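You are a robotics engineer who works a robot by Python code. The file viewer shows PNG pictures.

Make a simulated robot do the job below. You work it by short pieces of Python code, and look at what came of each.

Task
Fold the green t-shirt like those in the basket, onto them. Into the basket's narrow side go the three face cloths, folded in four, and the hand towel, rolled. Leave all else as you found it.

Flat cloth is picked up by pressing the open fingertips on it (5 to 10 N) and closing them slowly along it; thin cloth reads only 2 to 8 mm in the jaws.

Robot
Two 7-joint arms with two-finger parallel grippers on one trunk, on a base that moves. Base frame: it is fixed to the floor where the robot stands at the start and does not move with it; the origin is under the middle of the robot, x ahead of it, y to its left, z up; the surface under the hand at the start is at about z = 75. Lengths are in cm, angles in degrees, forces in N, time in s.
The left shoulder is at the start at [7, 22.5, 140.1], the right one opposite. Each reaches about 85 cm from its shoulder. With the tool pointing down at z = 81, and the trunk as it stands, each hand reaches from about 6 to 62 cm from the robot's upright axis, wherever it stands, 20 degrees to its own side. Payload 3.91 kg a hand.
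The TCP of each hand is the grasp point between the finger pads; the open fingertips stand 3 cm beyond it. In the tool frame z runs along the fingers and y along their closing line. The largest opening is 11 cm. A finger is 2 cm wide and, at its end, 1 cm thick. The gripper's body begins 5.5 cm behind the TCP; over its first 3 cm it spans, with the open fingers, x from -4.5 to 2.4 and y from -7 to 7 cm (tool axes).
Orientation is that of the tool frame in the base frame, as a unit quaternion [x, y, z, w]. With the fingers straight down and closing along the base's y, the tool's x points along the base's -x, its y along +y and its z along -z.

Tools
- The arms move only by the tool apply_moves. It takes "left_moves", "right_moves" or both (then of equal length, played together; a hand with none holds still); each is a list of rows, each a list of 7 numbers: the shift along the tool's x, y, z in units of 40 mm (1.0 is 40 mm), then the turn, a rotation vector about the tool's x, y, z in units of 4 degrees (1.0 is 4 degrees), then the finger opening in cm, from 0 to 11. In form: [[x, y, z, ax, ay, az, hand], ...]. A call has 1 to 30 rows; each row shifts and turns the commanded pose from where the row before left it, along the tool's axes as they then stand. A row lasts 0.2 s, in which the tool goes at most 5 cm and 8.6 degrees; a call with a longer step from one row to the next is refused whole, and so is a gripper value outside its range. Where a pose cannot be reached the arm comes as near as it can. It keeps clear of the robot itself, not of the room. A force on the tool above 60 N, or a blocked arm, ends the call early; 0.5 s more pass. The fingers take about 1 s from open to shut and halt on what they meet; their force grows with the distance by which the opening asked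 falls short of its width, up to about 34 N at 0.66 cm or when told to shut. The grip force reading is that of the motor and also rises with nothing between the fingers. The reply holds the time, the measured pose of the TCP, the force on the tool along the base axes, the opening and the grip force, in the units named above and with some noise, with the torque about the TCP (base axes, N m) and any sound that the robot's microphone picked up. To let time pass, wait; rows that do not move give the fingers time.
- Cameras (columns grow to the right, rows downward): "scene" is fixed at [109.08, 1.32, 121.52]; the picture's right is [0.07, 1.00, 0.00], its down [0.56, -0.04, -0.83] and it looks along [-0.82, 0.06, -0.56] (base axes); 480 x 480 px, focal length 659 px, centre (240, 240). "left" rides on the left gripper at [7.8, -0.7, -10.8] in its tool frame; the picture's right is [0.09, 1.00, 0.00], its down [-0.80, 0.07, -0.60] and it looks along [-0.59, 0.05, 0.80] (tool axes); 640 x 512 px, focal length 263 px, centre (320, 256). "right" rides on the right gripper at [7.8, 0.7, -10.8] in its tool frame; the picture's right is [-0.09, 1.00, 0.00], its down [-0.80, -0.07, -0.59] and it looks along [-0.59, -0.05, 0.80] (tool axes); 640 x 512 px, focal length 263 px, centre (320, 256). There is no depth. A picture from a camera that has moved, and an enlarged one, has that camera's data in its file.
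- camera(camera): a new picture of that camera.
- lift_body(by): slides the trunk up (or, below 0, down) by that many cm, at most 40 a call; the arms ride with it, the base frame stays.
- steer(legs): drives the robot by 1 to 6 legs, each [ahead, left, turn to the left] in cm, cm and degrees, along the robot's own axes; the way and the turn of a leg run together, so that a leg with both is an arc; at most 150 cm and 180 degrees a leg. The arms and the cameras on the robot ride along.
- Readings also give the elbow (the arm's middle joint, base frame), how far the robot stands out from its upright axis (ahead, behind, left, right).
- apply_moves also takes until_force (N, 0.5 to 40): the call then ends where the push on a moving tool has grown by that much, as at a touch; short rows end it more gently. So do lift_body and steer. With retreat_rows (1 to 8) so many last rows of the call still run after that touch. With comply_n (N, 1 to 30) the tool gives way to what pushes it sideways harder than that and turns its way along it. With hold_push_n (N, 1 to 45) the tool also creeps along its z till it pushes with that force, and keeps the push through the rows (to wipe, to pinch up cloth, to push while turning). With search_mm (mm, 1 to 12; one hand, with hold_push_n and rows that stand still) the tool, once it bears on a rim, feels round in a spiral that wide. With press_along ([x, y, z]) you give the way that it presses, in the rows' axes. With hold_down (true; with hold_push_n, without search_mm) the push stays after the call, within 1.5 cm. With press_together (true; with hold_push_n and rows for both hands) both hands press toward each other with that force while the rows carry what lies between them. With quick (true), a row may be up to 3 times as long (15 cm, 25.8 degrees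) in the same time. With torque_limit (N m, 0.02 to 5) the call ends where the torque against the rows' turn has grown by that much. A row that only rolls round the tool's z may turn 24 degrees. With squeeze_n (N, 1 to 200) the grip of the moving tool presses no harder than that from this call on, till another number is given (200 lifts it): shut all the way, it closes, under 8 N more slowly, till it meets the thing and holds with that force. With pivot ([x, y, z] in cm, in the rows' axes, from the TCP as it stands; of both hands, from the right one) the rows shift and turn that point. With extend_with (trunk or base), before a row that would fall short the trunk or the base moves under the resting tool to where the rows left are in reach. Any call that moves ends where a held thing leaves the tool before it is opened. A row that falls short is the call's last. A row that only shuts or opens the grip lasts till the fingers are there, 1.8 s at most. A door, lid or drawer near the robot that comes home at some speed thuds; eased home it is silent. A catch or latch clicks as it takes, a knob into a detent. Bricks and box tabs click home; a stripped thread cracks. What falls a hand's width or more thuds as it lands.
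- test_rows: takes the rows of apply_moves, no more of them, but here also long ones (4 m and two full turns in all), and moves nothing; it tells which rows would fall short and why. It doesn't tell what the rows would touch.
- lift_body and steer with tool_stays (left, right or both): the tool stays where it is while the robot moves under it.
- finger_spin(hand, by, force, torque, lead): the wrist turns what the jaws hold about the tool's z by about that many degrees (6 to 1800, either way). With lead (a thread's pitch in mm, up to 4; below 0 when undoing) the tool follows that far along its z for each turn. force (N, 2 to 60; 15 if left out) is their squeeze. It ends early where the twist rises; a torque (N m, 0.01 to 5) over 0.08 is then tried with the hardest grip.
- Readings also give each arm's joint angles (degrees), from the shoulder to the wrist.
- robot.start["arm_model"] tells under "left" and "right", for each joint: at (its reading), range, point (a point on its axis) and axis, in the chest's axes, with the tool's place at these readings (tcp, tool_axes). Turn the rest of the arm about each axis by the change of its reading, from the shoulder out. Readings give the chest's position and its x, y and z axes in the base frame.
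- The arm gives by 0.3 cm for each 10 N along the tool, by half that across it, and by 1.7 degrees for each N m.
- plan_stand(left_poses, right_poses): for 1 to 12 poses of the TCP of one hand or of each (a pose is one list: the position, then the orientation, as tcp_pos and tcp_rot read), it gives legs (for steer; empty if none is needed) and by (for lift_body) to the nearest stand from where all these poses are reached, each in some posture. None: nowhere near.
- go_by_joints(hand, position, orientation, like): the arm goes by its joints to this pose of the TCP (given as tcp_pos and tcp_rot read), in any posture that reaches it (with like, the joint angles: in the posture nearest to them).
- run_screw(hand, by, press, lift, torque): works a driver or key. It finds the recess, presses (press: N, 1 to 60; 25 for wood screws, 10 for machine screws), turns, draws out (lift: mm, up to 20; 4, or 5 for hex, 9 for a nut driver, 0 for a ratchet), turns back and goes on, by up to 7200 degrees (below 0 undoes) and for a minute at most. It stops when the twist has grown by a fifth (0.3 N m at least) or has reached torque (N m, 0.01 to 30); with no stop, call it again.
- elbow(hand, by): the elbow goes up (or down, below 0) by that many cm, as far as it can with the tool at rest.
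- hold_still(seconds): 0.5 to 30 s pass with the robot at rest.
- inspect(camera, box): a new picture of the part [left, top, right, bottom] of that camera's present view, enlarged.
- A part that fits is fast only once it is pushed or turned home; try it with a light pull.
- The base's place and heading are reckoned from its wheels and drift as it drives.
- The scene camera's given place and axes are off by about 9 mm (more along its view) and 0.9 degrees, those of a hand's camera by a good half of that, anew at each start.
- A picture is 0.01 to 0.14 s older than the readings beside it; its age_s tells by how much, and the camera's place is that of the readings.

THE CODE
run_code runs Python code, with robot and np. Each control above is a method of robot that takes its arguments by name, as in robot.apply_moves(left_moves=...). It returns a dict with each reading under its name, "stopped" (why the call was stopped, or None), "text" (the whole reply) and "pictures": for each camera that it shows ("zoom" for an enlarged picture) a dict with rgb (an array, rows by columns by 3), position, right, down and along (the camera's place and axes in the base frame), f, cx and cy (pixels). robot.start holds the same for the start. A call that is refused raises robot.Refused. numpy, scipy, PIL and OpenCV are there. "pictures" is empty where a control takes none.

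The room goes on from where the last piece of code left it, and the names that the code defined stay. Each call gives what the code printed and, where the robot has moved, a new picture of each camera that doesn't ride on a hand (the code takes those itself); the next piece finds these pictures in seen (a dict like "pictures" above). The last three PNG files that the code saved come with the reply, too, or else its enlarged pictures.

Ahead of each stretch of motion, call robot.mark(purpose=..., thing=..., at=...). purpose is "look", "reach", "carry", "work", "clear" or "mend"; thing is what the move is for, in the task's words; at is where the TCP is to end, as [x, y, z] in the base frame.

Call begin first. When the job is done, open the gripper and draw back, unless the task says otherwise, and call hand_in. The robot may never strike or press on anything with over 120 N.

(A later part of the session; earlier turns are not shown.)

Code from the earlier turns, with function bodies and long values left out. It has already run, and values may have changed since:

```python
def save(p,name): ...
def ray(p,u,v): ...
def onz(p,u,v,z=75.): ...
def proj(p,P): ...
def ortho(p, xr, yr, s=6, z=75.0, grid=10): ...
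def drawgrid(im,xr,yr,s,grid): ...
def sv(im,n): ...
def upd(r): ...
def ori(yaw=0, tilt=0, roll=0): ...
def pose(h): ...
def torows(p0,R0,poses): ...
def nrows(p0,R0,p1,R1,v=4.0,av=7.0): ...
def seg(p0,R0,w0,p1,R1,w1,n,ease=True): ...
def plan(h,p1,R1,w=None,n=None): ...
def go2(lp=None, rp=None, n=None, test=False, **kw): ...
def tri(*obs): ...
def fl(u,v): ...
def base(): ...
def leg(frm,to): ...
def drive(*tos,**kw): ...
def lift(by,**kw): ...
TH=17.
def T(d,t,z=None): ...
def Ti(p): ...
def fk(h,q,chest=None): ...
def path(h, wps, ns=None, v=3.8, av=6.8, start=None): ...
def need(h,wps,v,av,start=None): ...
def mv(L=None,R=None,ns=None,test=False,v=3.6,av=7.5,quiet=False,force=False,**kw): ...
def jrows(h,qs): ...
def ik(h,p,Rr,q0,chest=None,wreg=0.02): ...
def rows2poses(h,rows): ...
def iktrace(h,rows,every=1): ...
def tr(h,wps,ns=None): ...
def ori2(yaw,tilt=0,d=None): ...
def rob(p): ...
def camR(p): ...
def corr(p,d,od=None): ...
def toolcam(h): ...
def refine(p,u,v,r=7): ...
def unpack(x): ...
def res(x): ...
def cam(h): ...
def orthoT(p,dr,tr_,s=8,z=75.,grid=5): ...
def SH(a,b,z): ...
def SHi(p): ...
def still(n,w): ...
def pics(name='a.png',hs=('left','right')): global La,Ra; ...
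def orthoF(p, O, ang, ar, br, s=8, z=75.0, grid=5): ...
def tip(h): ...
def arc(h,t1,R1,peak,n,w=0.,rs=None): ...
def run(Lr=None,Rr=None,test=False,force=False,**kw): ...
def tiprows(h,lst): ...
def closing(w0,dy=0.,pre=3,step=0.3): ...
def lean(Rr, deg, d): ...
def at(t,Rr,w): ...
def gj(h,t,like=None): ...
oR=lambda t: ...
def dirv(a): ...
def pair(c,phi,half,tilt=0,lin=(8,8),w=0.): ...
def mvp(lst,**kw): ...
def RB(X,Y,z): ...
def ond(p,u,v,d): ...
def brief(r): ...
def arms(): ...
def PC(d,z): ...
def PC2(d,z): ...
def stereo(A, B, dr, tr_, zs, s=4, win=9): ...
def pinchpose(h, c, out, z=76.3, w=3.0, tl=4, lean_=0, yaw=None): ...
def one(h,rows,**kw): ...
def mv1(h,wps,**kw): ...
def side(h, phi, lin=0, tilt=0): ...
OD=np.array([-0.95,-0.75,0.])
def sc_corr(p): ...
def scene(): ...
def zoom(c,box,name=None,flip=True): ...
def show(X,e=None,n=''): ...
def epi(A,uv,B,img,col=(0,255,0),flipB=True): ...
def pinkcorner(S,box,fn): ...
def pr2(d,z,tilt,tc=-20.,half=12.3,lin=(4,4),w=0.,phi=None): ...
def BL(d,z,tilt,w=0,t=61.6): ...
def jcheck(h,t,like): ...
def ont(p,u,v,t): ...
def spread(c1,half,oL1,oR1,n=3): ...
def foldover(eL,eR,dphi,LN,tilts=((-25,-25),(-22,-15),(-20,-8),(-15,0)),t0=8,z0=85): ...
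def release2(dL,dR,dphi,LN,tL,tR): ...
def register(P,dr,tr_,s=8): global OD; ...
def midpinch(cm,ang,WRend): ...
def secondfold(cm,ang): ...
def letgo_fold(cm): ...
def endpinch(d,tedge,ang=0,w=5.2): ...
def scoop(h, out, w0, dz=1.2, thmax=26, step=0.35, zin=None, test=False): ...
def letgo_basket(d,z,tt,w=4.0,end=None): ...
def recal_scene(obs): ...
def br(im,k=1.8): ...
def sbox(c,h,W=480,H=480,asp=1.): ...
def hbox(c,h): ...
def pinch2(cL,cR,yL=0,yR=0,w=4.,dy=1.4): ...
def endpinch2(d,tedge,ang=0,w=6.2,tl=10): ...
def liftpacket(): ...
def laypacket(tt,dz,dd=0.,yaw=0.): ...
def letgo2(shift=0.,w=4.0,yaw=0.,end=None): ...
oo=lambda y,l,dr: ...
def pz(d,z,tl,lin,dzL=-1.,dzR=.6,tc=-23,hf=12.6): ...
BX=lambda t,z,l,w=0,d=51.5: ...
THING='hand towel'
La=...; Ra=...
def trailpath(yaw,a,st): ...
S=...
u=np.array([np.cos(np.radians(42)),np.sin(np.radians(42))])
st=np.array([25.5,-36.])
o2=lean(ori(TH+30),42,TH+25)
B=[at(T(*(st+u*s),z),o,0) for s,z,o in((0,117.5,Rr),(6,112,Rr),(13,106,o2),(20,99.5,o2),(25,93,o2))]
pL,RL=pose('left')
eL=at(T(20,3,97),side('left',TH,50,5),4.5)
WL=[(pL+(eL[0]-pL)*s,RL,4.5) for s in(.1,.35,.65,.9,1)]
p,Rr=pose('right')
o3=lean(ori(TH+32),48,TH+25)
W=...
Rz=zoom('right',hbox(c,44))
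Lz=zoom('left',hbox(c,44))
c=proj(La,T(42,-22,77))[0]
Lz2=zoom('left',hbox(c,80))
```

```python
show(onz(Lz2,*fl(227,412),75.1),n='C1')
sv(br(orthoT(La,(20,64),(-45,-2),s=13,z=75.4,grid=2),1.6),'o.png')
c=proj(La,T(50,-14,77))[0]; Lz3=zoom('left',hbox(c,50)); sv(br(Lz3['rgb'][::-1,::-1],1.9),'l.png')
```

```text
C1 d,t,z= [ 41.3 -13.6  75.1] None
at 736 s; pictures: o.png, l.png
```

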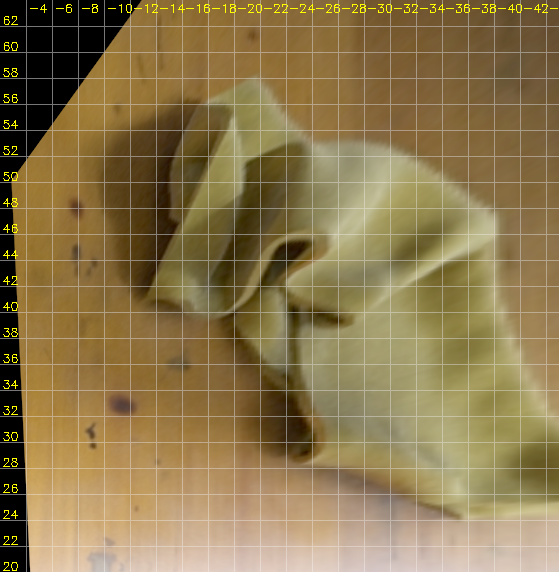

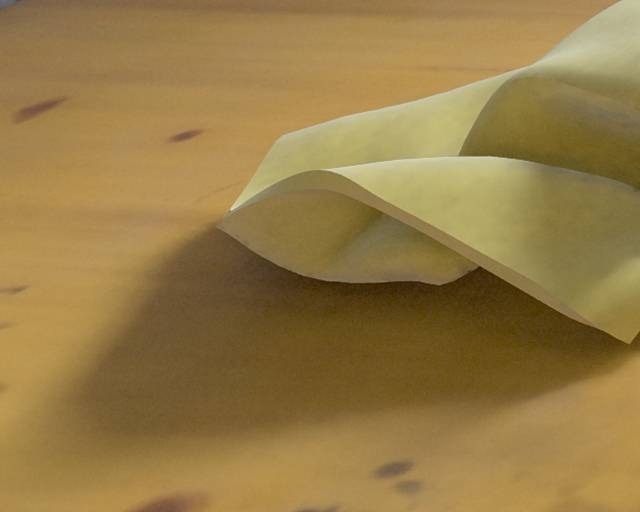

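```python
robot.mark(purpose='reach',thing=THING,at=list(T(42,-14.5,79)))
r=drive([*T(-9,-25),TH]); print(Ti(base()))
WL=[at(T(35,-5,91),side('left',TH-20,25,8),4),at(T(40.3,-12.6,82),side('left',TH-45,2,6),4)]
WR=[at(T(33,-46,89),side('right',TH,28,6),3.5),at(T(32,-47,92),side('right',TH,52,5),3)]
if mv(WL,WR,test=True):
    mv(WL,WR); arms(); pics()
    c=proj(La,T(43,-15,76))[0]; Lz=zoom('left',hbox(c,80)); sv(br(Lz['rgb'][::-1,::-1],1.3),'l.png')
    sv(br(orthoT(La,(32,56),(-28,-4),s=22,z=75.3,grid=2),1.3),'o.png')
```

```text
t=738.4 stop=None
 left p=[61.82, 24.78, 98.87] q=[0.556, 0.715, -0.222, 0.36] F=[-1.1, 0.7, -0.2] w=4.62 gf=0.1 j=[74.4, 71.0, -124.4, 87.1, -19.3, 43.4, 21.8]
 right p=[80.06, -22.66, 89.0] q=[0.802, -0.592, 0.004, -0.08] F=[1.3, 0.0, 1.2] w=3.98 gf=0.0 j=[72.5, 39.8, -125.0, 89.3, -34.0, -15.1, 45.7]
 base [32.64, -15.34, 16.8] out [48.0, 26.0, 57.0, 48.0]
[ -9.07 -24.21]
[4, 5] every row is in reach
t=741.8 stop=None
 left p=[76.17, 10.36, 85.07] q=[0.856, 0.514, 0.014, 0.054] F=[-1.8, 0.2, -0.8] w=3.92 gf=0.1 j=[68.8, 16.4, -126.8, 61.9, -36.8, 0.6, 7.5]
 right p=[79.05, -27.37, 93.82] q=[0.732, -0.518, -0.331, -0.293] F=[4.6, -2.8, -0.1] w=2.98 gf=0.1 j=[62.0, 59.9, -118.3, 80.2, -9.6, 40.7, 27.3]
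left [[25.0, 4.0, 132], [38.0, -10.0, 112], [39.0, -11.0, 104], [39.0, -11.0, 99]] tip [ 40.23 -12.66] 82.1
right [[12.0, -73.0, 135], [28.0, -66.0, 112], [30.0, -64.0, 106], [31.0, -60.0, 102]] tip [ 31.95 -46.91] 92.0
at 742 s; pictures: scene, a.png, l.png, o.png
```

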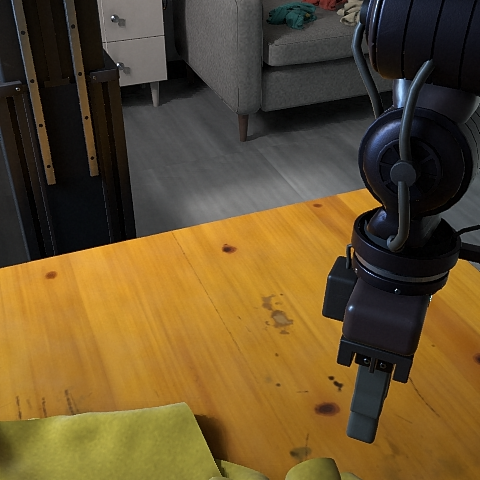

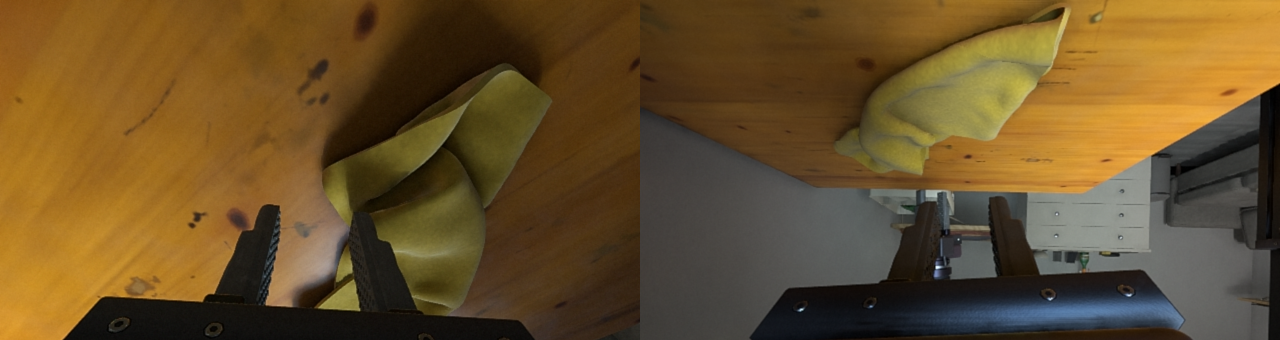

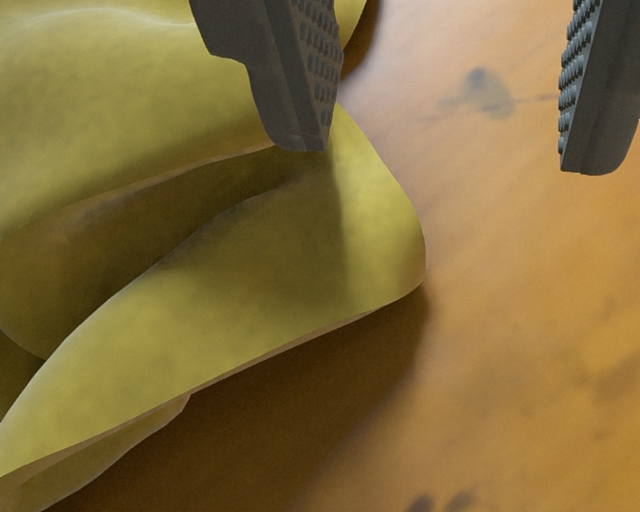

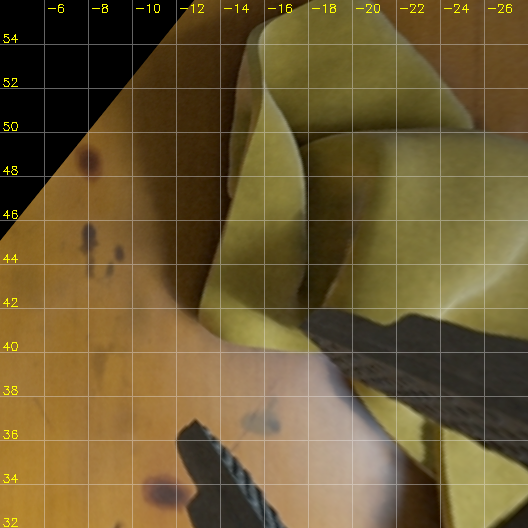

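```python
w=4.4; uu=np.array([np.cos(np.radians(-45)),np.sin(np.radians(-45))])
c=np.array([41.4,-13.1])+uu*(w/2-1.2)
mv1('left',[at(T(*c,76.4),side('left',TH-45,0,4),w)],ns=[3])
r=one('left',still(8,w),hold_push_n=7); print(tip('left')[2]); z1=zoom('left',[220,110,420,270]); sv(br(z1['rgb'][::-1,::-1],1.5),'a.png')
c2=proj(cam('right'),tip('left'))[0]; z2=zoom('right',hbox(c2,44)); sv(br(z2['rgb'][::-1,::-1],1.4),'r.png')
```

```text
t=743.6 stop=None
 left p=[78.38, 9.63, 79.42] q=[0.858, 0.513, 0.016, 0.029] F=[-1.5, 0.9, 0.4] w=4.42 gf=0.1 j=[56.6, 1.2, -126.7, 30.9, -38.1, 8.9, 0.5]
 right p=[79.06, -27.39, 93.81] q=[0.732, -0.518, -0.33, -0.294] F=[4.8, -3.2, -0.3] w=2.98 gf=0.1 j=[62.0, 59.9, -118.3, 80.3, -9.6, 40.6, 27.3]
t=745.5 stop=None
 left p=[78.61, 9.58, 78.25] q=[0.858, 0.513, 0.016, 0.031] F=[-3.7, 1.3, 7.2] w=4.41 gf=0.2 j=[52.7, -3.5, -129.1, 20.3, -36.9, 13.8, -0.6]
 right p=[79.04, -27.37, 93.84] q=[0.732, -0.518, -0.33, -0.294] F=[5.1, -3.4, -0.3] w=2.98 gf=0.1 j=[62.0, 59.8, -118.3, 80.2, -9.6, 40.6, 27.4]
75.25729798610764
at 746 s; pictures: scene, a.png, r.png
```

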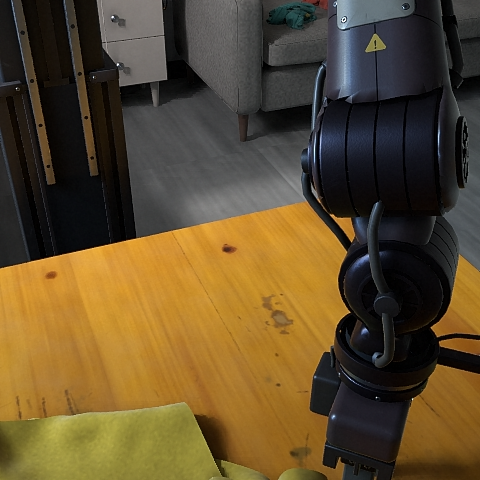

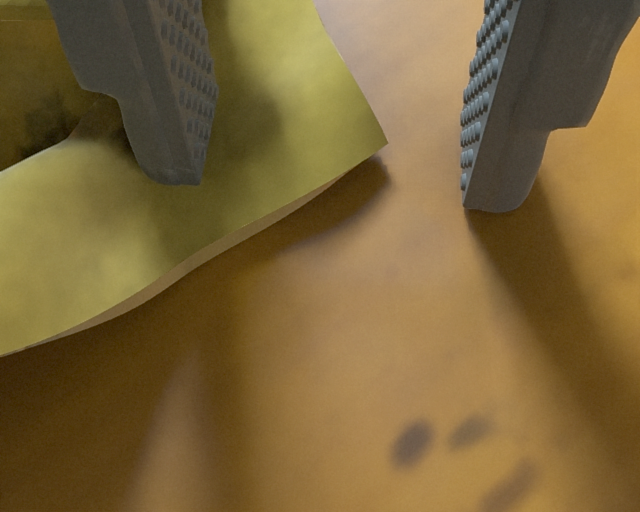

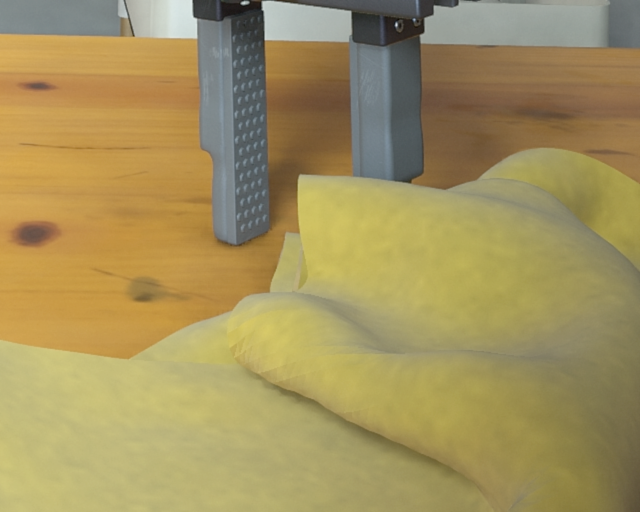

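```python
r=one('left',closing(w,1.7,pre=1),hold_push_n=8,squeeze_n=30); z2=zoom('left',[220,110,420,270]); sv(br(z2['rgb'][::-1,::-1],1.5),'a.png'); arms()
WLs=[at(T(41,-15,85),side('left',TH-40,4,8),0),at(T(38,-20,103),side('left',TH-20,15,18),0),at(T(34,-22,120),side('left',TH,25,25),0)]
print(mv1('left',WLs,test=True,ns=[3,6,6]))
```

```text
left hand would fall short: row 13 (row 13: joint 3 at its end (1 is at the shoulder); short by 0.4 cm and 0.0 degrees; another posture of the arm reaches the last pose; with extend_with the robot looks for a place from which the rows are in reach)
Traceback (most recent call last):
  File "code221", line 1, in <module>
    r=one('left',closing(w,1.7,pre=1),hold_push_n=8,squeeze_n=30); z2=zoom('left',[220,110,420,270]); sv(br(z2['rgb'][::-1,::-1],1.5),'a.png'); arms()
  File "code74", line 10, in one
    def one(h,rows,**kw): return run(rows,None,**kw) if h=='left' else run(None,rows,**kw)
                                 ~~~^^^^^^^^^^^^^^^^
  File "code24", line 18, in run
    if 'short' in t and not force: print(t); raise Exception('not in reach')
                                             ^^^^^^^^^^^^^^^^^^^^^^^^^^^^^^^
Exception: not in reach
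at 746 s; pictures: scene
```

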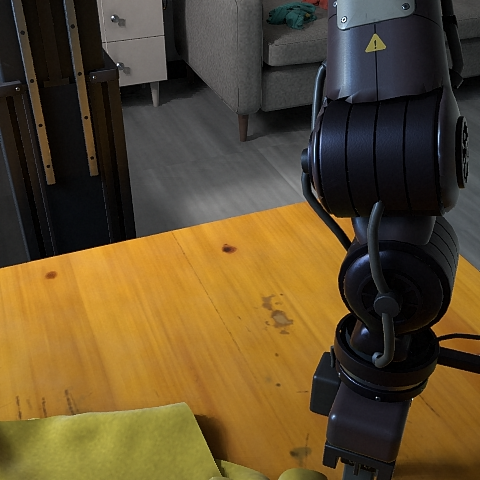

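```python
for dy in(1.1,.8,.4):
    if one('left',closing(w,dy,pre=1),test=True): break
print(dy)
r=one('left',closing(w,dy,pre=1),hold_push_n=8,squeeze_n=30); z2=zoom('left',[220,110,420,270]); sv(br(z2['rgb'][::-1,::-1],1.5),'a.png'); arms()
WLs=[at(T(41,-15,85),side('left',TH-40,4,8),0),at(T(38,-20,103),side('left',TH-20,15,18),0),at(T(34,-22,120),side('left',TH,25,25),0)]
print(mv1('left',WLs,test=True,ns=[3,6,6]))
```

```text
every row is in reach
1.1
t=749.6 stop=None
 left p=[79.69, 9.07, 78.3] q=[0.857, 0.514, 0.018, 0.032] F=[-4.5, 0.4, 6.8] w=0.38 gf=28.4 j=[49.3, -9.9, -143.1, 8.8, -32.4, 25.2, 8.8]
 right p=[79.02, -27.38, 93.86] q=[0.732, -0.518, -0.33, -0.294] F=[5.6, -2.0, 0.6] w=2.98 gf=0.0 j=[62.1, 59.8, -118.3, 80.1, -9.7, 40.7, 27.4]
left [[19.0, -9.0, 124], [39.0, -15.0, 104], [42.0, -14.0, 97], [42.0, -14.0, 92]] tip [ 43.21 -14.79] 75.3
right [[12.0, -73.0, 135], [28.0, -66.0, 112], [30.0, -64.0, 106], [31.0, -60.0, 102]] tip [ 31.93 -46.91] 92.0
[3, 6, 6] every row is in reach
True
at 750 s; pictures: scene, a.png
```

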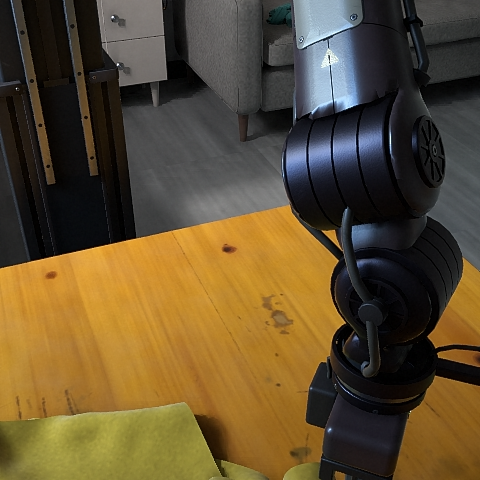

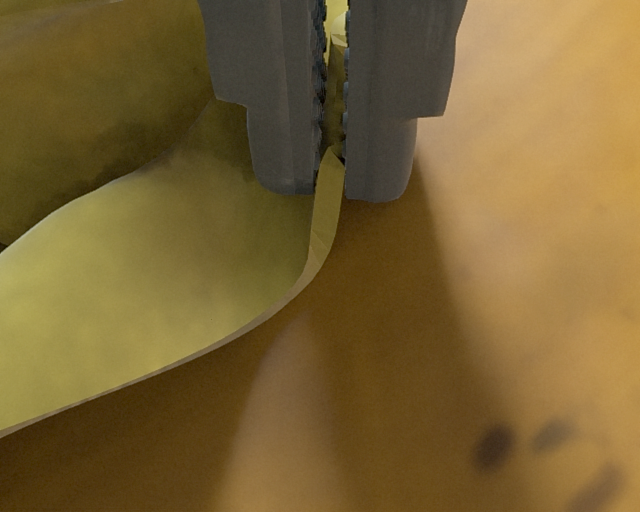

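```python
robot.mark(purpose='work',thing=THING,at=list(T(34,-20,126)))
WLs=[at(T(41,-15,85),side('left',TH-40,4,8),0),at(T(38,-19,104),side('left',TH-20,17,18),0),at(T(34,-20,124),side('left',TH,32,25),0)]
p,Rr=pose('right'); WRs=[(p,Rr,3),(p+[0,0,2],Rr,3),at(T(32,-45,98),side('right',TH,62,5),2.8)]
if mv(WLs,WRs,test=True,ns=[3,6,7]):
    mv(WLs,WRs,ns=[3,6,7]); arms(); robot.hold_still(seconds=2)
    s=scene(); sv(br(s['rgb'],1.7),'z.png'); S=s
    Rz=zoom('right',[170,100,470,340]); sv(br(Rz['rgb'][::-1,::-1],1.5),'r.png')
    La=cam('left'); Lz=zoom('left',[150,0,450,240]); sv(br(Lz['rgb'][::-1,::-1],1.4),'l.png')
```

```text
[3, 6, 7] every row is in reach
t=754.5 stop=None
 left p=[71.04, 2.26, 126.17] q=[0.608, 0.719, 0.005, 0.336] F=[-0.6, 1.5, -0.5] w=0.36 gf=28.3 j=[80.4, 58.9, -72.5, 134.3, -62.4, -9.3, 64.8]
 right p=[78.68, -25.85, 99.4] q=[0.702, -0.492, -0.389, -0.337] F=[6.4, -2.9, 0.1] w=2.98 gf=0.0 j=[63.1, 64.4, -114.7, 85.2, -9.5, 48.2, 28.9]
left [[15.0, 22.0, 142], [24.0, -4.0, 147], [26.0, -9.0, 141], [28.0, -12.0, 137]] tip [ 33.85 -20.19] 123.8
right [[10.0, -74.0, 137], [27.0, -67.0, 115], [31.0, -64.0, 108], [31.0, -60.0, 106]] tip [ 32.02 -45.08] 98.0
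at 758 s; pictures: scene, z.png, r.png, l.png
```

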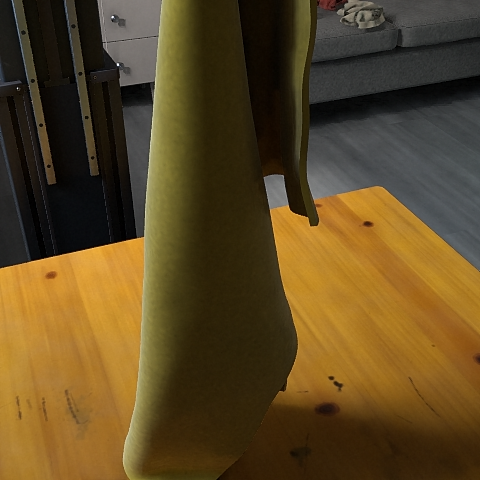

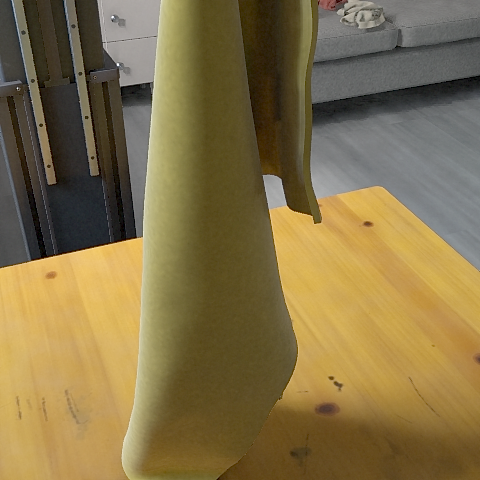

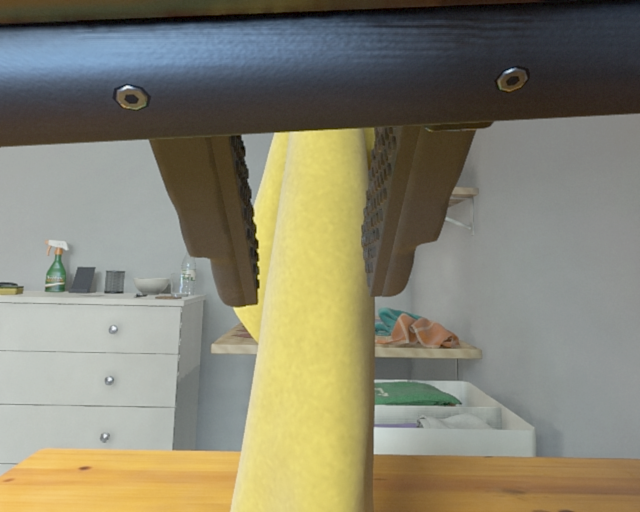

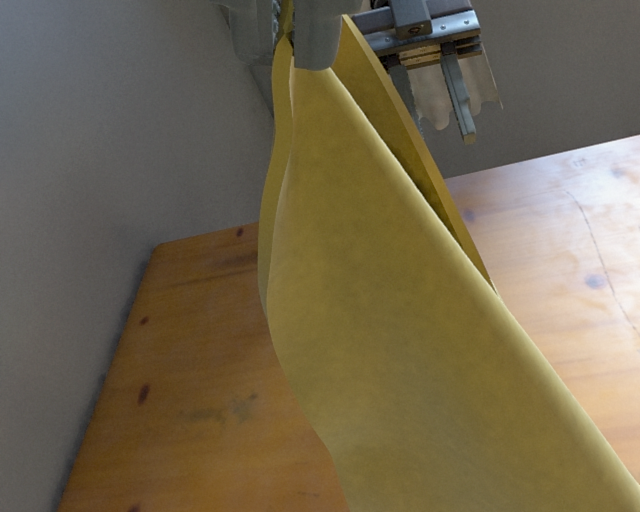

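```python
p,Rr=pose('left'); f=Rr.apply([0,0,1]); print(Ti(f*100)-Ti(np.zeros(3)),f[2])
o=lean(ori(TH-200),30,TH-50)
WL=[at(T(33,-20,119),o,0)]; WR=[at(T(35,-42,95),side('right',TH,62,5),2.8)]
robot.mark(purpose='work',thing=THING,at=[float(x) for x in WL[0][0]])
if mv(WL,WR,test=True,ns=[16]):
    mv(WL,WR,ns=[16]); arms(); robot.hold_still(seconds=2)
    S=scene(); sv(br(S['rgb'],1.7),'z.png')
    Rz=zoom('right',[170,100,470,340]); sv(br(Rz['rgb'][::-1,::-1],1.2),'r.png')
    La=cam('left'); sv(br(La['rgb'][::-1,::-1],1.4),'l.png')
```

```text
[ 35.07 -52.71] -0.7740554211612071
[16] every row is in reach
t=762.7 stop=None
 left p=[70.4, 1.78, 121.57] q=[0.966, -0.026, 0.221, 0.133] F=[1.0, 2.0, -0.2] w=0.36 gf=28.7 j=[86.4, 50.3, -84.9, 131.6, -67.1, -15.4, -32.5]
 right p=[80.62, -21.95, 96.37] q=[0.702, -0.491, -0.391, -0.335] F=[4.9, -2.1, -1.6] w=2.98 gf=0.1 j=[59.0, 54.3, -113.2, 75.4, -5.2, 48.2, 32.8]
left [[19.0, 19.0, 143], [25.0, -8.0, 145], [25.0, -12.0, 138], [27.0, -14.0, 133]] tip [ 33.01 -20.02] 119.0
right [[14.0, -71.0, 134], [30.0, -64.0, 112], [34.0, -61.0, 105], [34.0, -57.0, 103]] tip [ 35.   -41.92] 95.0
at 766 s; pictures: scene, z.png, r.png, l.png
```

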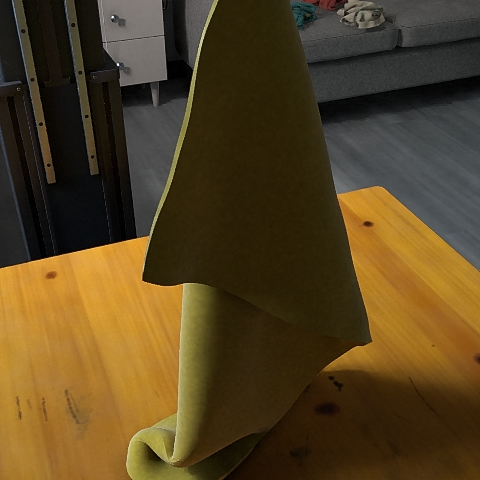

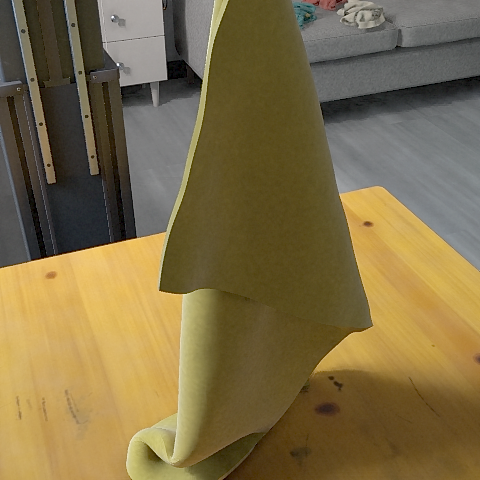

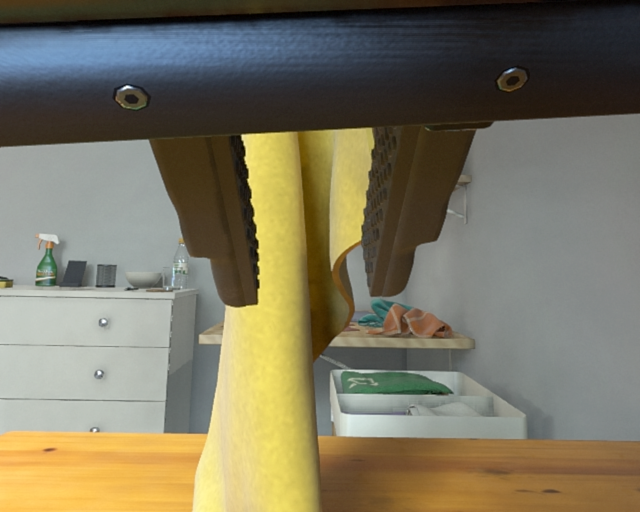

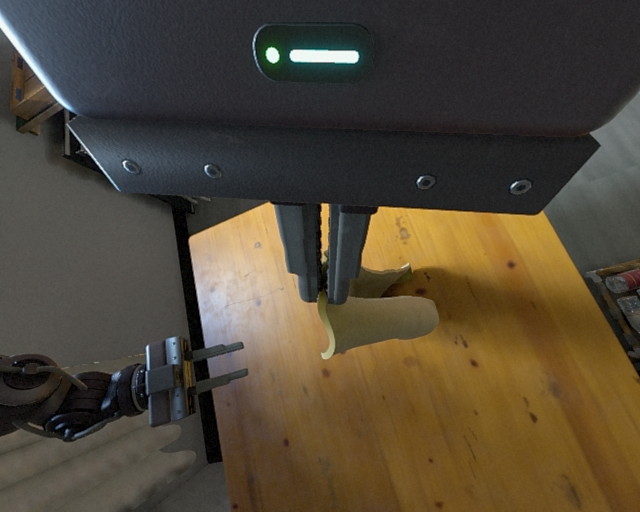

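```python
robot.hold_still(seconds=3)
S=zoom('scene',[80,180,280,380]); Lz=zoom('left',[240,90,400,218]); S2=scene()
sv(br(S['rgb'],1.7),'z.png'); sv(br(Lz['rgb'][::-1,::-1],1.4),'l.png')
Rz=zoom('right',[200,120,400,280]); sv(br(Rz['rgb'][::-1,::-1],1.2),'r.png')
```

```text
at 770 s; pictures: scene, z.png, l.png, r.png
```

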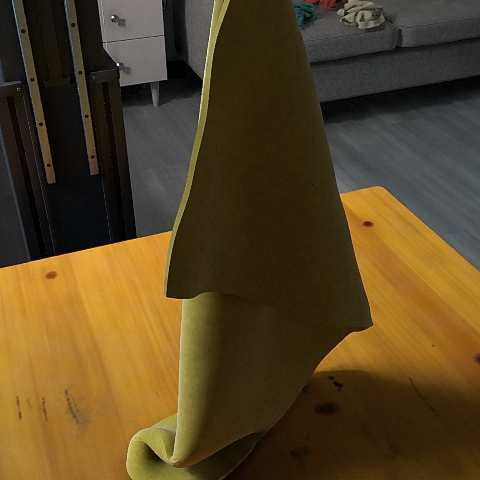

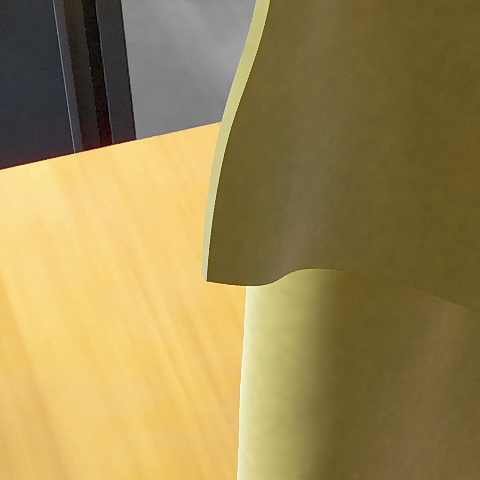

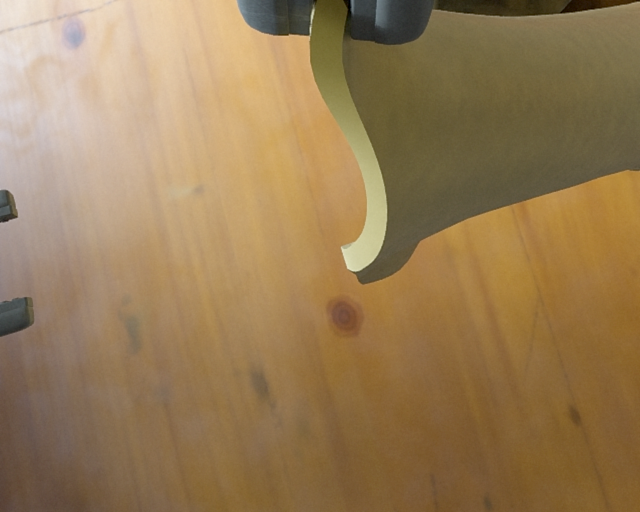

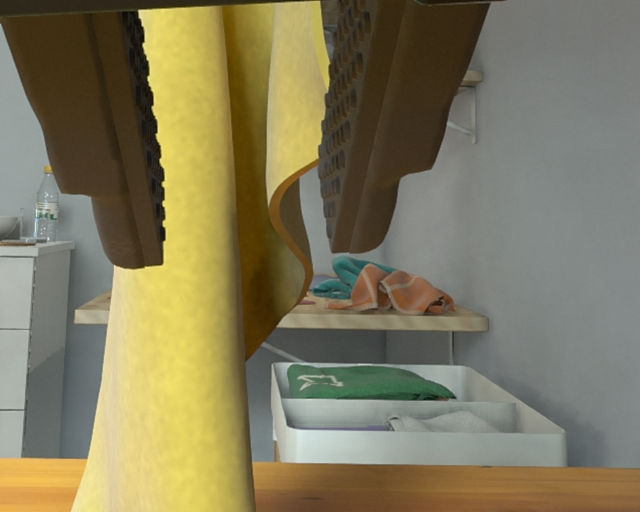

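```python
for uv in((346,247),(352,268),(362,282)): show(*tri((Lz,*fl(*uv)),(S,205,281)),n=str(uv))
show(*tri((Lz,*fl(365,282)),(S,250,286)),n='low edge'); show(*tri((Lz,*fl(420,240)),(S,310,269)),n='low edge2')
show(*tri((Rz,*fl(318,161)),(S,240,285)),n='R1'); show(*tri((Rz,*fl(272,207)),(S,310,269)),n='R2')
im=br(Lz['rgb'][::-1,::-1],1.4).copy()
for q,col in(((205,281),(255,0,0)),((208,220),(0,255,0)),((250,286),(0,0,255)),((310,269),(255,0,255))): epi(S,q,Lz,im,col)
sv(im,'l.png')
```

```text
(346, 247) d,t,z= [ 38.6 -26.9  97.3] [31.6, 43.4]
(352, 268) d,t,z= [ 39.2 -26.9  97.7] [28.1, 38.7]
(362, 282) d,t,z= [ 39.6 -26.8  97.9] [22.7, 31.3]
low edge d,t,z= [ 39.8 -26.3  98. ] [37.9, 51.7]
low edge2 d,t,z= [ 39.1 -24.4  97.3] [33.0, 43.5]
R1 d,t,z= [ 38.7 -25.1  96.8] [7.8, 12.3]
R2 d,t,z= [ 37.  -22.7  95.1] [3.7, 5.8]
at 770 s; pictures: l.png
```

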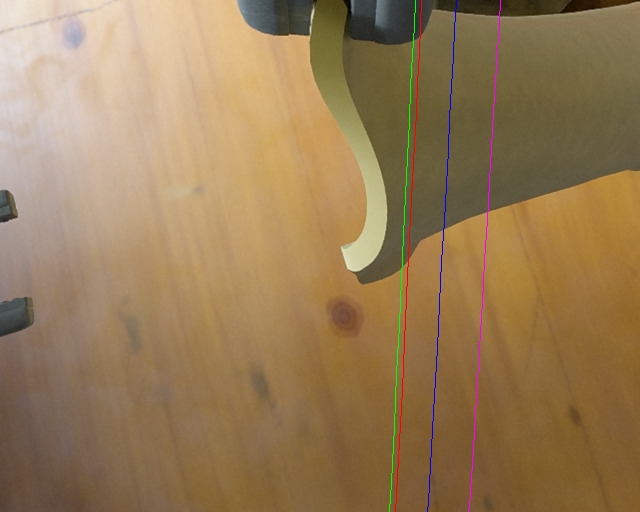

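```python
p,Rr=pose('right')
print([np.round(fl(*proj(Lz,tip('right')+Rr.apply([0,y,0]))[0])) for y in(-1.9,1.9)])
oR=side('right',TH+12,64,0); f=oR.apply([0,0,1]); G=T(38.8,-27.5,98.4)
robot.mark(purpose='reach',thing=THING,at=[float(x) for x in G])
W=[at(G-f*6,oR,3.2)]
if mv1('right',W,test=True):
    mv1('right',W); arms()
    Rz=zoom('right',[220,110,420,270]); sv(br(Rz['rgb'][::-1,::-1],1.2),'r.png')
    Lz=zoom('left',[270,90,430,218]); sv(br(Lz['rgb'][::-1,::-1],1.4),'l.png')
    S=zoom('scene',[20,160,260,400]); sv(br(S['rgb'],1.7),'z.png')
```

```text
[array([ 21., 307.]), array([  4., 208.])]
[4] every row is in reach
t=771.1 stop=None
 left p=[70.35, 1.85, 121.61] q=[0.966, -0.025, 0.22, 0.134] F=[-0.5, 1.2, -1.6] w=0.36 gf=28.6 j=[86.5, 50.5, -84.8, 131.7, -67.2, -15.4, -32.3]
 right p=[83.27, -11.57, 102.36] q=[0.73, -0.432, -0.457, -0.269] F=[5.6, -4.4, -0.5] w=3.28 gf=0.0 j=[69.9, 38.8, -113.5, 67.7, -17.8, 56.4, 37.3]
left [[19.0, 19.0, 143], [25.0, -8.0, 145], [26.0, -12.0, 138], [27.0, -14.0, 133]] tip [ 32.98 -19.94] 119.0
right [[21.0, -65.0, 135], [40.0, -54.0, 117], [44.0, -52.0, 111], [43.0, -47.0, 108]] tip [ 39.89 -32.77] 101.0
at 773 s; pictures: scene, r.png, l.png, z.png
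```

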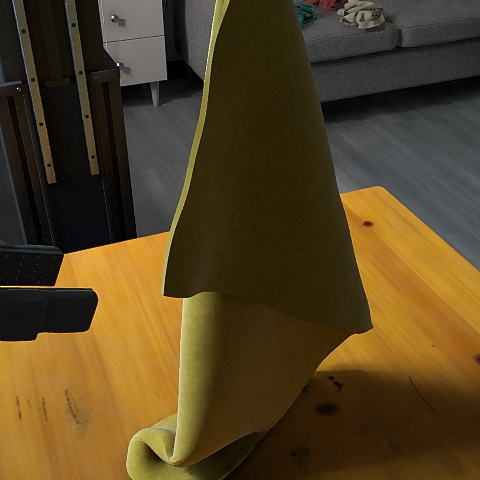

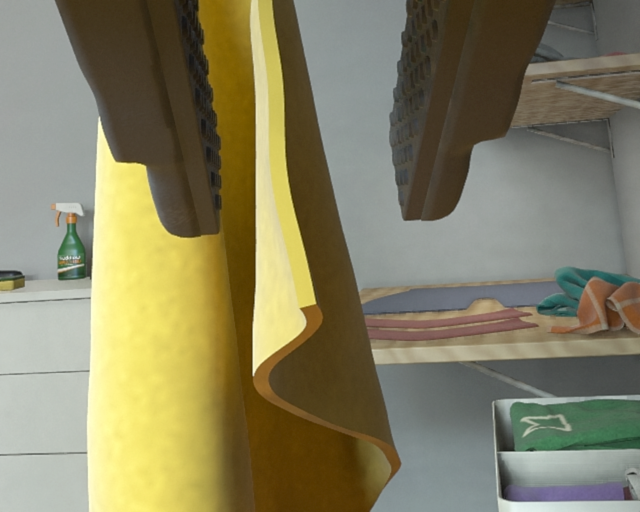

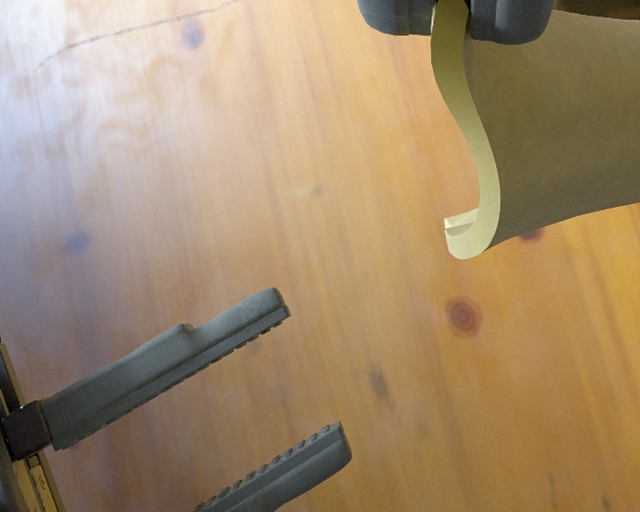

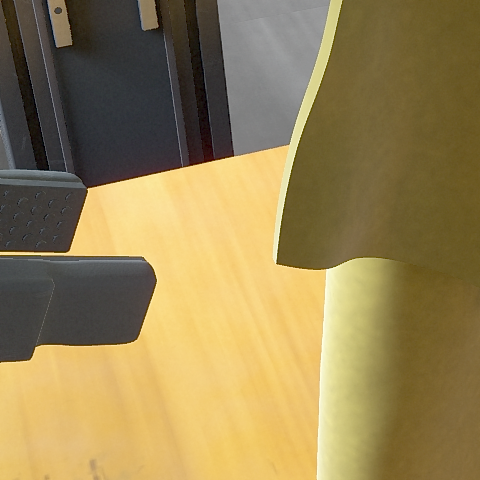

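```python
p,Rr=pose('right'); print(Rr.apply([0,1,0]))
recal_scene([(tip('right')+Rr.apply([0,1.64,0]),S,78,220),(tip('right')+Rr.apply([0,-2.3,0]),S,146,305)]); print(OD)
S=zoom('scene',[20,160,260,400])
X,e=tri((Rz,*fl(309,307)),(Lz,*fl(446,225)),(S,276,263)); show(X,e,'all'); show(*tri((Rz,*fl(309,307)),(Lz,*fl(446,225))),n='hands'); show(*tri((Rz,*fl(309,307)),(S,276,263)),n='R+S')
print(np.linalg.norm(X-tip('left')))
```

```text
[-0.88 -0.48  0.  ]
shift [-0.92 -1.97] res [ 4.8  0.1 -4.4  0.1]
[-1.98 -3.89  0.  ]
all d,t,z= [ 38.1 -28.   98.1] [35.9, 27.2, 5.0]
hands d,t,z= [ 38.1 -27.8  98.1] [35.0, 27.1]
R+S d,t,z= [ 38.9 -28.2  98.4] [9.9, 8.3]
22.998145367967933
at 773 s; pictures: 1146_zoom.png
```

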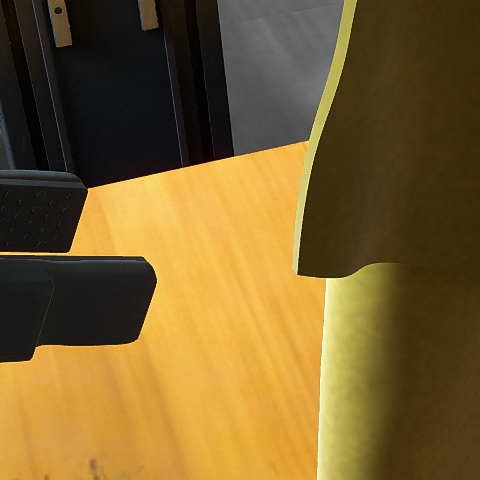

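```python
G=T(38.7,-27.6,99.6)
mv1('right',[at(G+f*2.3,oR,3.2)],ns=[5]); z1=zoom('right',[220,110,420,270])
r=one('right',still(1,0.),squeeze_n=30); z2=zoom('right',[220,110,420,270])
sv(br(np.hstack([z1['rgb'][::-1,::-1],z2['rgb'][::-1,::-1]]),1.3),'a.png'); arms(); print(np.linalg.norm(tip('left')-tip('right')))
```

```text
t=775.0 stop=None
 left p=[70.37, 1.95, 121.59] q=[0.966, -0.025, 0.22, 0.134] F=[-1.3, 1.4, -1.6] w=0.36 gf=29.0 j=[86.4, 50.5, -84.8, 131.7, -67.2, -15.4, -32.3]
 right p=[79.62, -5.14, 99.87] q=[0.731, -0.429, -0.459, -0.267] F=[5.7, -2.8, -2.1] w=3.28 gf=0.1 j=[64.9, 31.7, -110.3, 67.0, -16.7, 49.3, 38.5]
t=776.9 stop=None
 left p=[70.37, 1.94, 121.58] q=[0.966, -0.025, 0.22, 0.134] F=[-1.2, 1.3, -1.7] w=0.36 gf=28.6 j=[86.4, 50.5, -84.8, 131.7, -67.2, -15.4, -32.3]
 right p=[79.66, -5.22, 99.85] q=[0.733, -0.429, -0.457, -0.266] F=[5.5, -2.4, -1.1] w=0.27 gf=33.9 j=[65.0, 31.9, -110.4, 67.2, -16.8, 49.0, 38.4]
left [[19.0, 20.0, 143], [25.0, -8.0, 145], [26.0, -12.0, 138], [27.0, -14.0, 133]] tip [ 33.03 -19.86] 119.0
right [[22.0, -62.0, 133], [39.0, -48.0, 114], [42.0, -45.0, 108], [41.0, -40.0, 106]] tip [ 38.27 -25.65] 98.5
21.894674421201483
at 777 s; pictures: scene, a.png
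```

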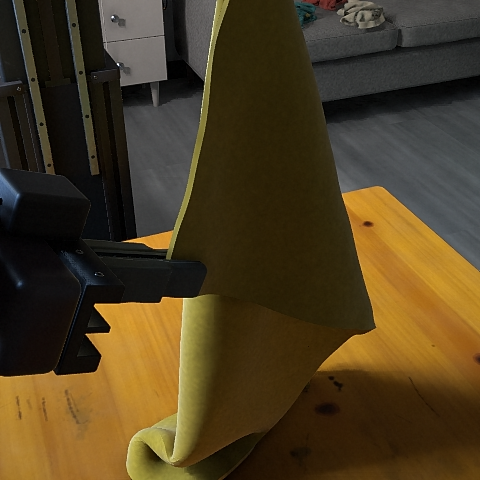

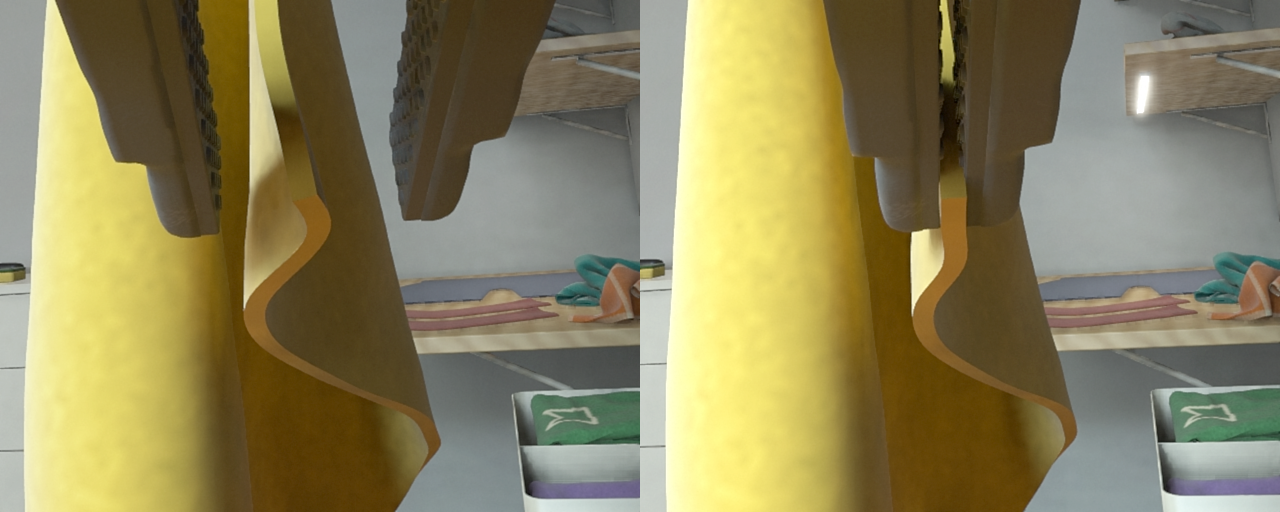

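```python
oLf=lambda lin,tl:lean(lean(ori(TH-270),lin,TH-90),tl,TH)
robot.mark(purpose='work',thing=THING,at=list(T(40,-35,127)))
WL,WR=spread(T(40,-24,125),11.1,oLf(20,28),side('right',TH,10,28))
if mv(WL,WR,test=True,ns=[5,5,5]):
    mv(WL,WR,ns=[5,5,5]); arms(); robot.hold_still(seconds=1); s=scene(); La=cam('left'); Ra=cam('right')
    sv(br(s['rgb'],1.8),'z.png'); sv(br(np.hstack([La['rgb'][::-1,::-1],Ra['rgb'][::-1,::-1]]),1.3),'a.png')
```

```text
[5, 5, 5] every row is in reach
t=781.8 stop=None
 left p=[74.68, 10.33, 127.5] q=[0.742, -0.601, 0.281, -0.092] F=[-2.4, 0.5, -1.2] w=0.36 gf=28.7 j=[97.8, 60.7, -86.5, 126.9, -65.8, -7.7, -118.6]
 right p=[81.58, -12.39, 127.58] q=[0.788, -0.56, 0.075, -0.245] F=[2.0, 1.9, 0.5] w=0.27 gf=34.1 j=[117.4, 46.2, -105.4, 125.5, -67.1, -7.6, 76.9]
left [[14.0, 23.0, 146], [27.0, -2.0, 150], [30.0, -5.0, 143], [32.0, -7.0, 139]] tip [ 39.98 -13.  ] 125.0
right [[18.0, -68.0, 154], [27.0, -41.0, 151], [29.0, -39.0, 144], [32.0, -38.0, 139]] tip [ 39.98 -35.18] 125.0
at 784 s; pictures: scene, z.png, a.png
```

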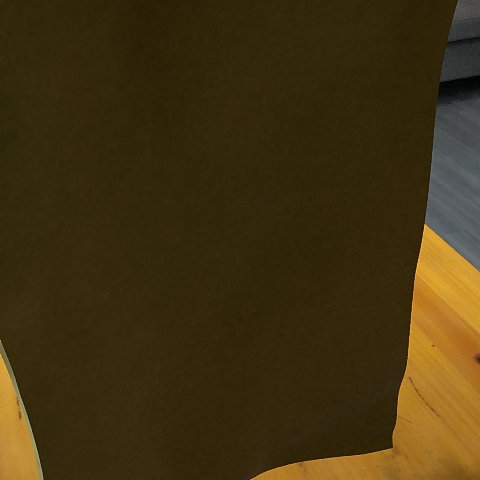

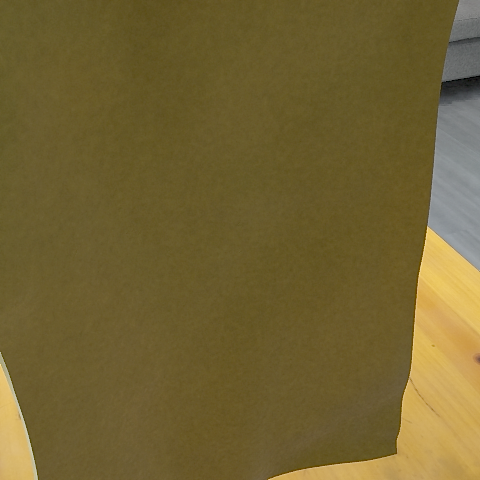

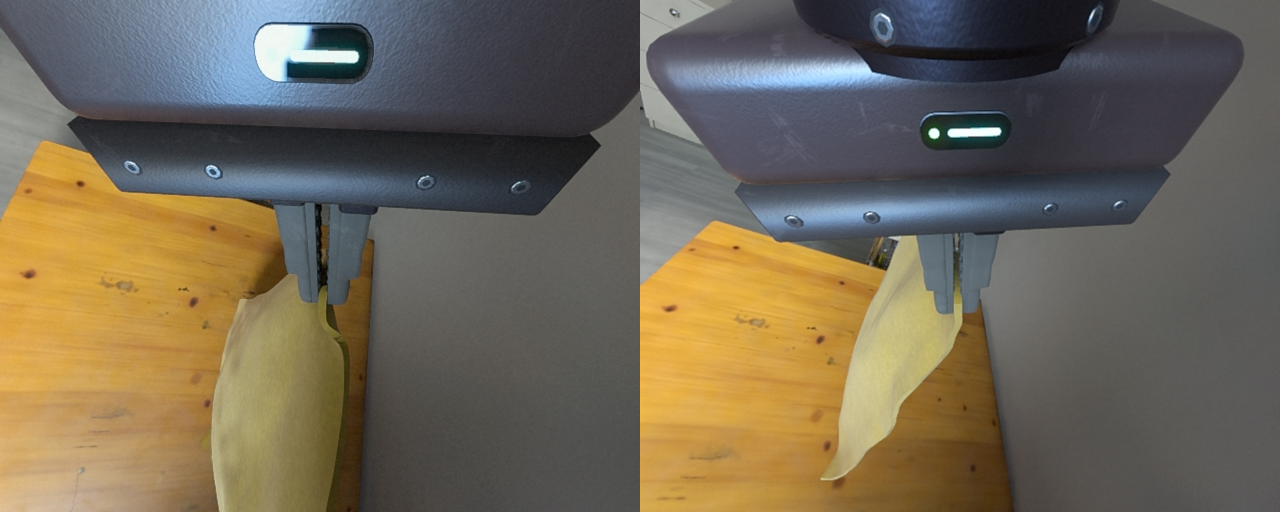

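```python
show(*tri((s,397,455),(La,*fl(240,299))),n='BL')
for d in(38,40,42): print(ond(Ra,*fl(182,480),d).round(1), ond(s,397,455,d).round(1), ond(s,458,0,d).round(1), ond(s,0,355,d).round(1), ond(s,410,375,d).round(1))
```

```text
BL d,t,z= [ 42.2 -11.1  80.4] [11.8, 4.3]
[ 38.  -39.7  97.7] [38.  -8.5 74.1] [ 38.  -11.  112.5] [ 38.  -37.1  96.1] [38.  -8.9 84. ]
[ 40.  -37.3  80.7] [ 40.  -10.2  77.4] [ 40.  -12.6 113.2] [ 40.  -36.9  97.9] [ 40.  -10.6  86.7]
[ 42.  -34.8  63.6] [ 42.  -12.   80.7] [ 42.  -14.2 113.8] [ 42.  -36.7  99.7] [ 42.  -12.4  89.3]
at 784 s; pictures: none, as the robot has not moved
```

```python
def tw(d,z,tl,lin=(18,8),w=0,tc=-24,hf=11.2): return at(T(d,tc+hf,z),oLf(lin[0],tl),w),at(T(d,tc-hf,z),side('right',TH,lin[1],tl),w)
W=[tw(51,124.5,36),tw(61,122,42),tw(60,119,42),tw(52,113,36),tw(42,104.5,28),tw(32,95,22)]
W2=[tw(23,86,18),tw(17,80,18),tw(14,76.8,20)]
print(mvp(W+W2,test=True,ns=[3,3,2,3,3,3,3,3,2]))
```

```text
[3, 3, 2, 3, 3, 3, 3, 3, 2] every row is in reach
True
at 785 s; pictures: scene
```

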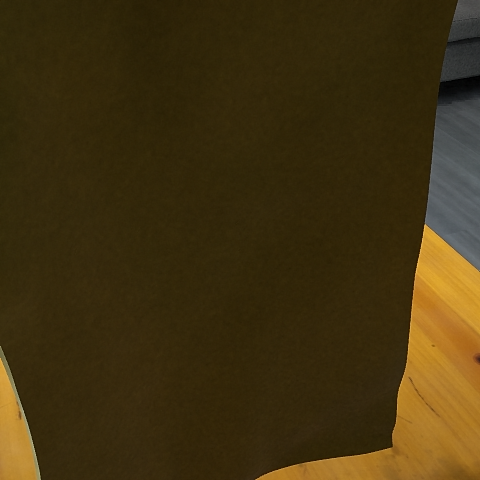

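```python
robot.mark(purpose='work',thing=THING,at=list(T(13,-35,80)))
r=mvp(W+W2,ns=[5,6,2,3,3,3,3,3,2]); arms(); s=scene(); pics(); sv(br(s['rgb'],1.5),'z.png')
im=orthoT(La,(5,65),(-46,-2),s=10,z=75.3,grid=5); im2=orthoT(Ra,(5,65),(-46,-2),s=10,z=75.3,grid=5); im3=orthoT(s,(5,65),(-46,-2),s=10,z=75.3,grid=5); sv(br(np.hstack([im,im2,im3]),1.3),'o.png')
```

```text
t=792.4 stop=None
 left p=[50.1, 2.97, 79.54] q=[0.766, -0.601, 0.224, -0.044] F=[-2.6, 1.4, -0.2] w=0.36 gf=28.7 j=[35.9, 41.1, -127.3, 92.5, 20.3, -31.5, -167.2]
 right p=[57.0, -19.73, 79.7] q=[0.798, -0.574, 0.047, -0.18] F=[0.3, 1.0, 0.7] w=0.27 gf=34.2 j=[37.2, 34.2, -127.2, 93.3, 13.7, -47.9, 18.8]
left [[11.0, 16.0, 124], [6.0, -0.0, 102], [7.0, -6.0, 97], [8.0, -8.0, 92]] tip [ 13.94 -12.73] 76.9
right [[12.0, -63.0, 123], [6.0, -44.0, 102], [6.0, -38.0, 97], [8.0, -37.0, 92]] tip [ 13.95 -35.11] 76.9
at 792 s; pictures: scene, a.png, z.png, o.png
```

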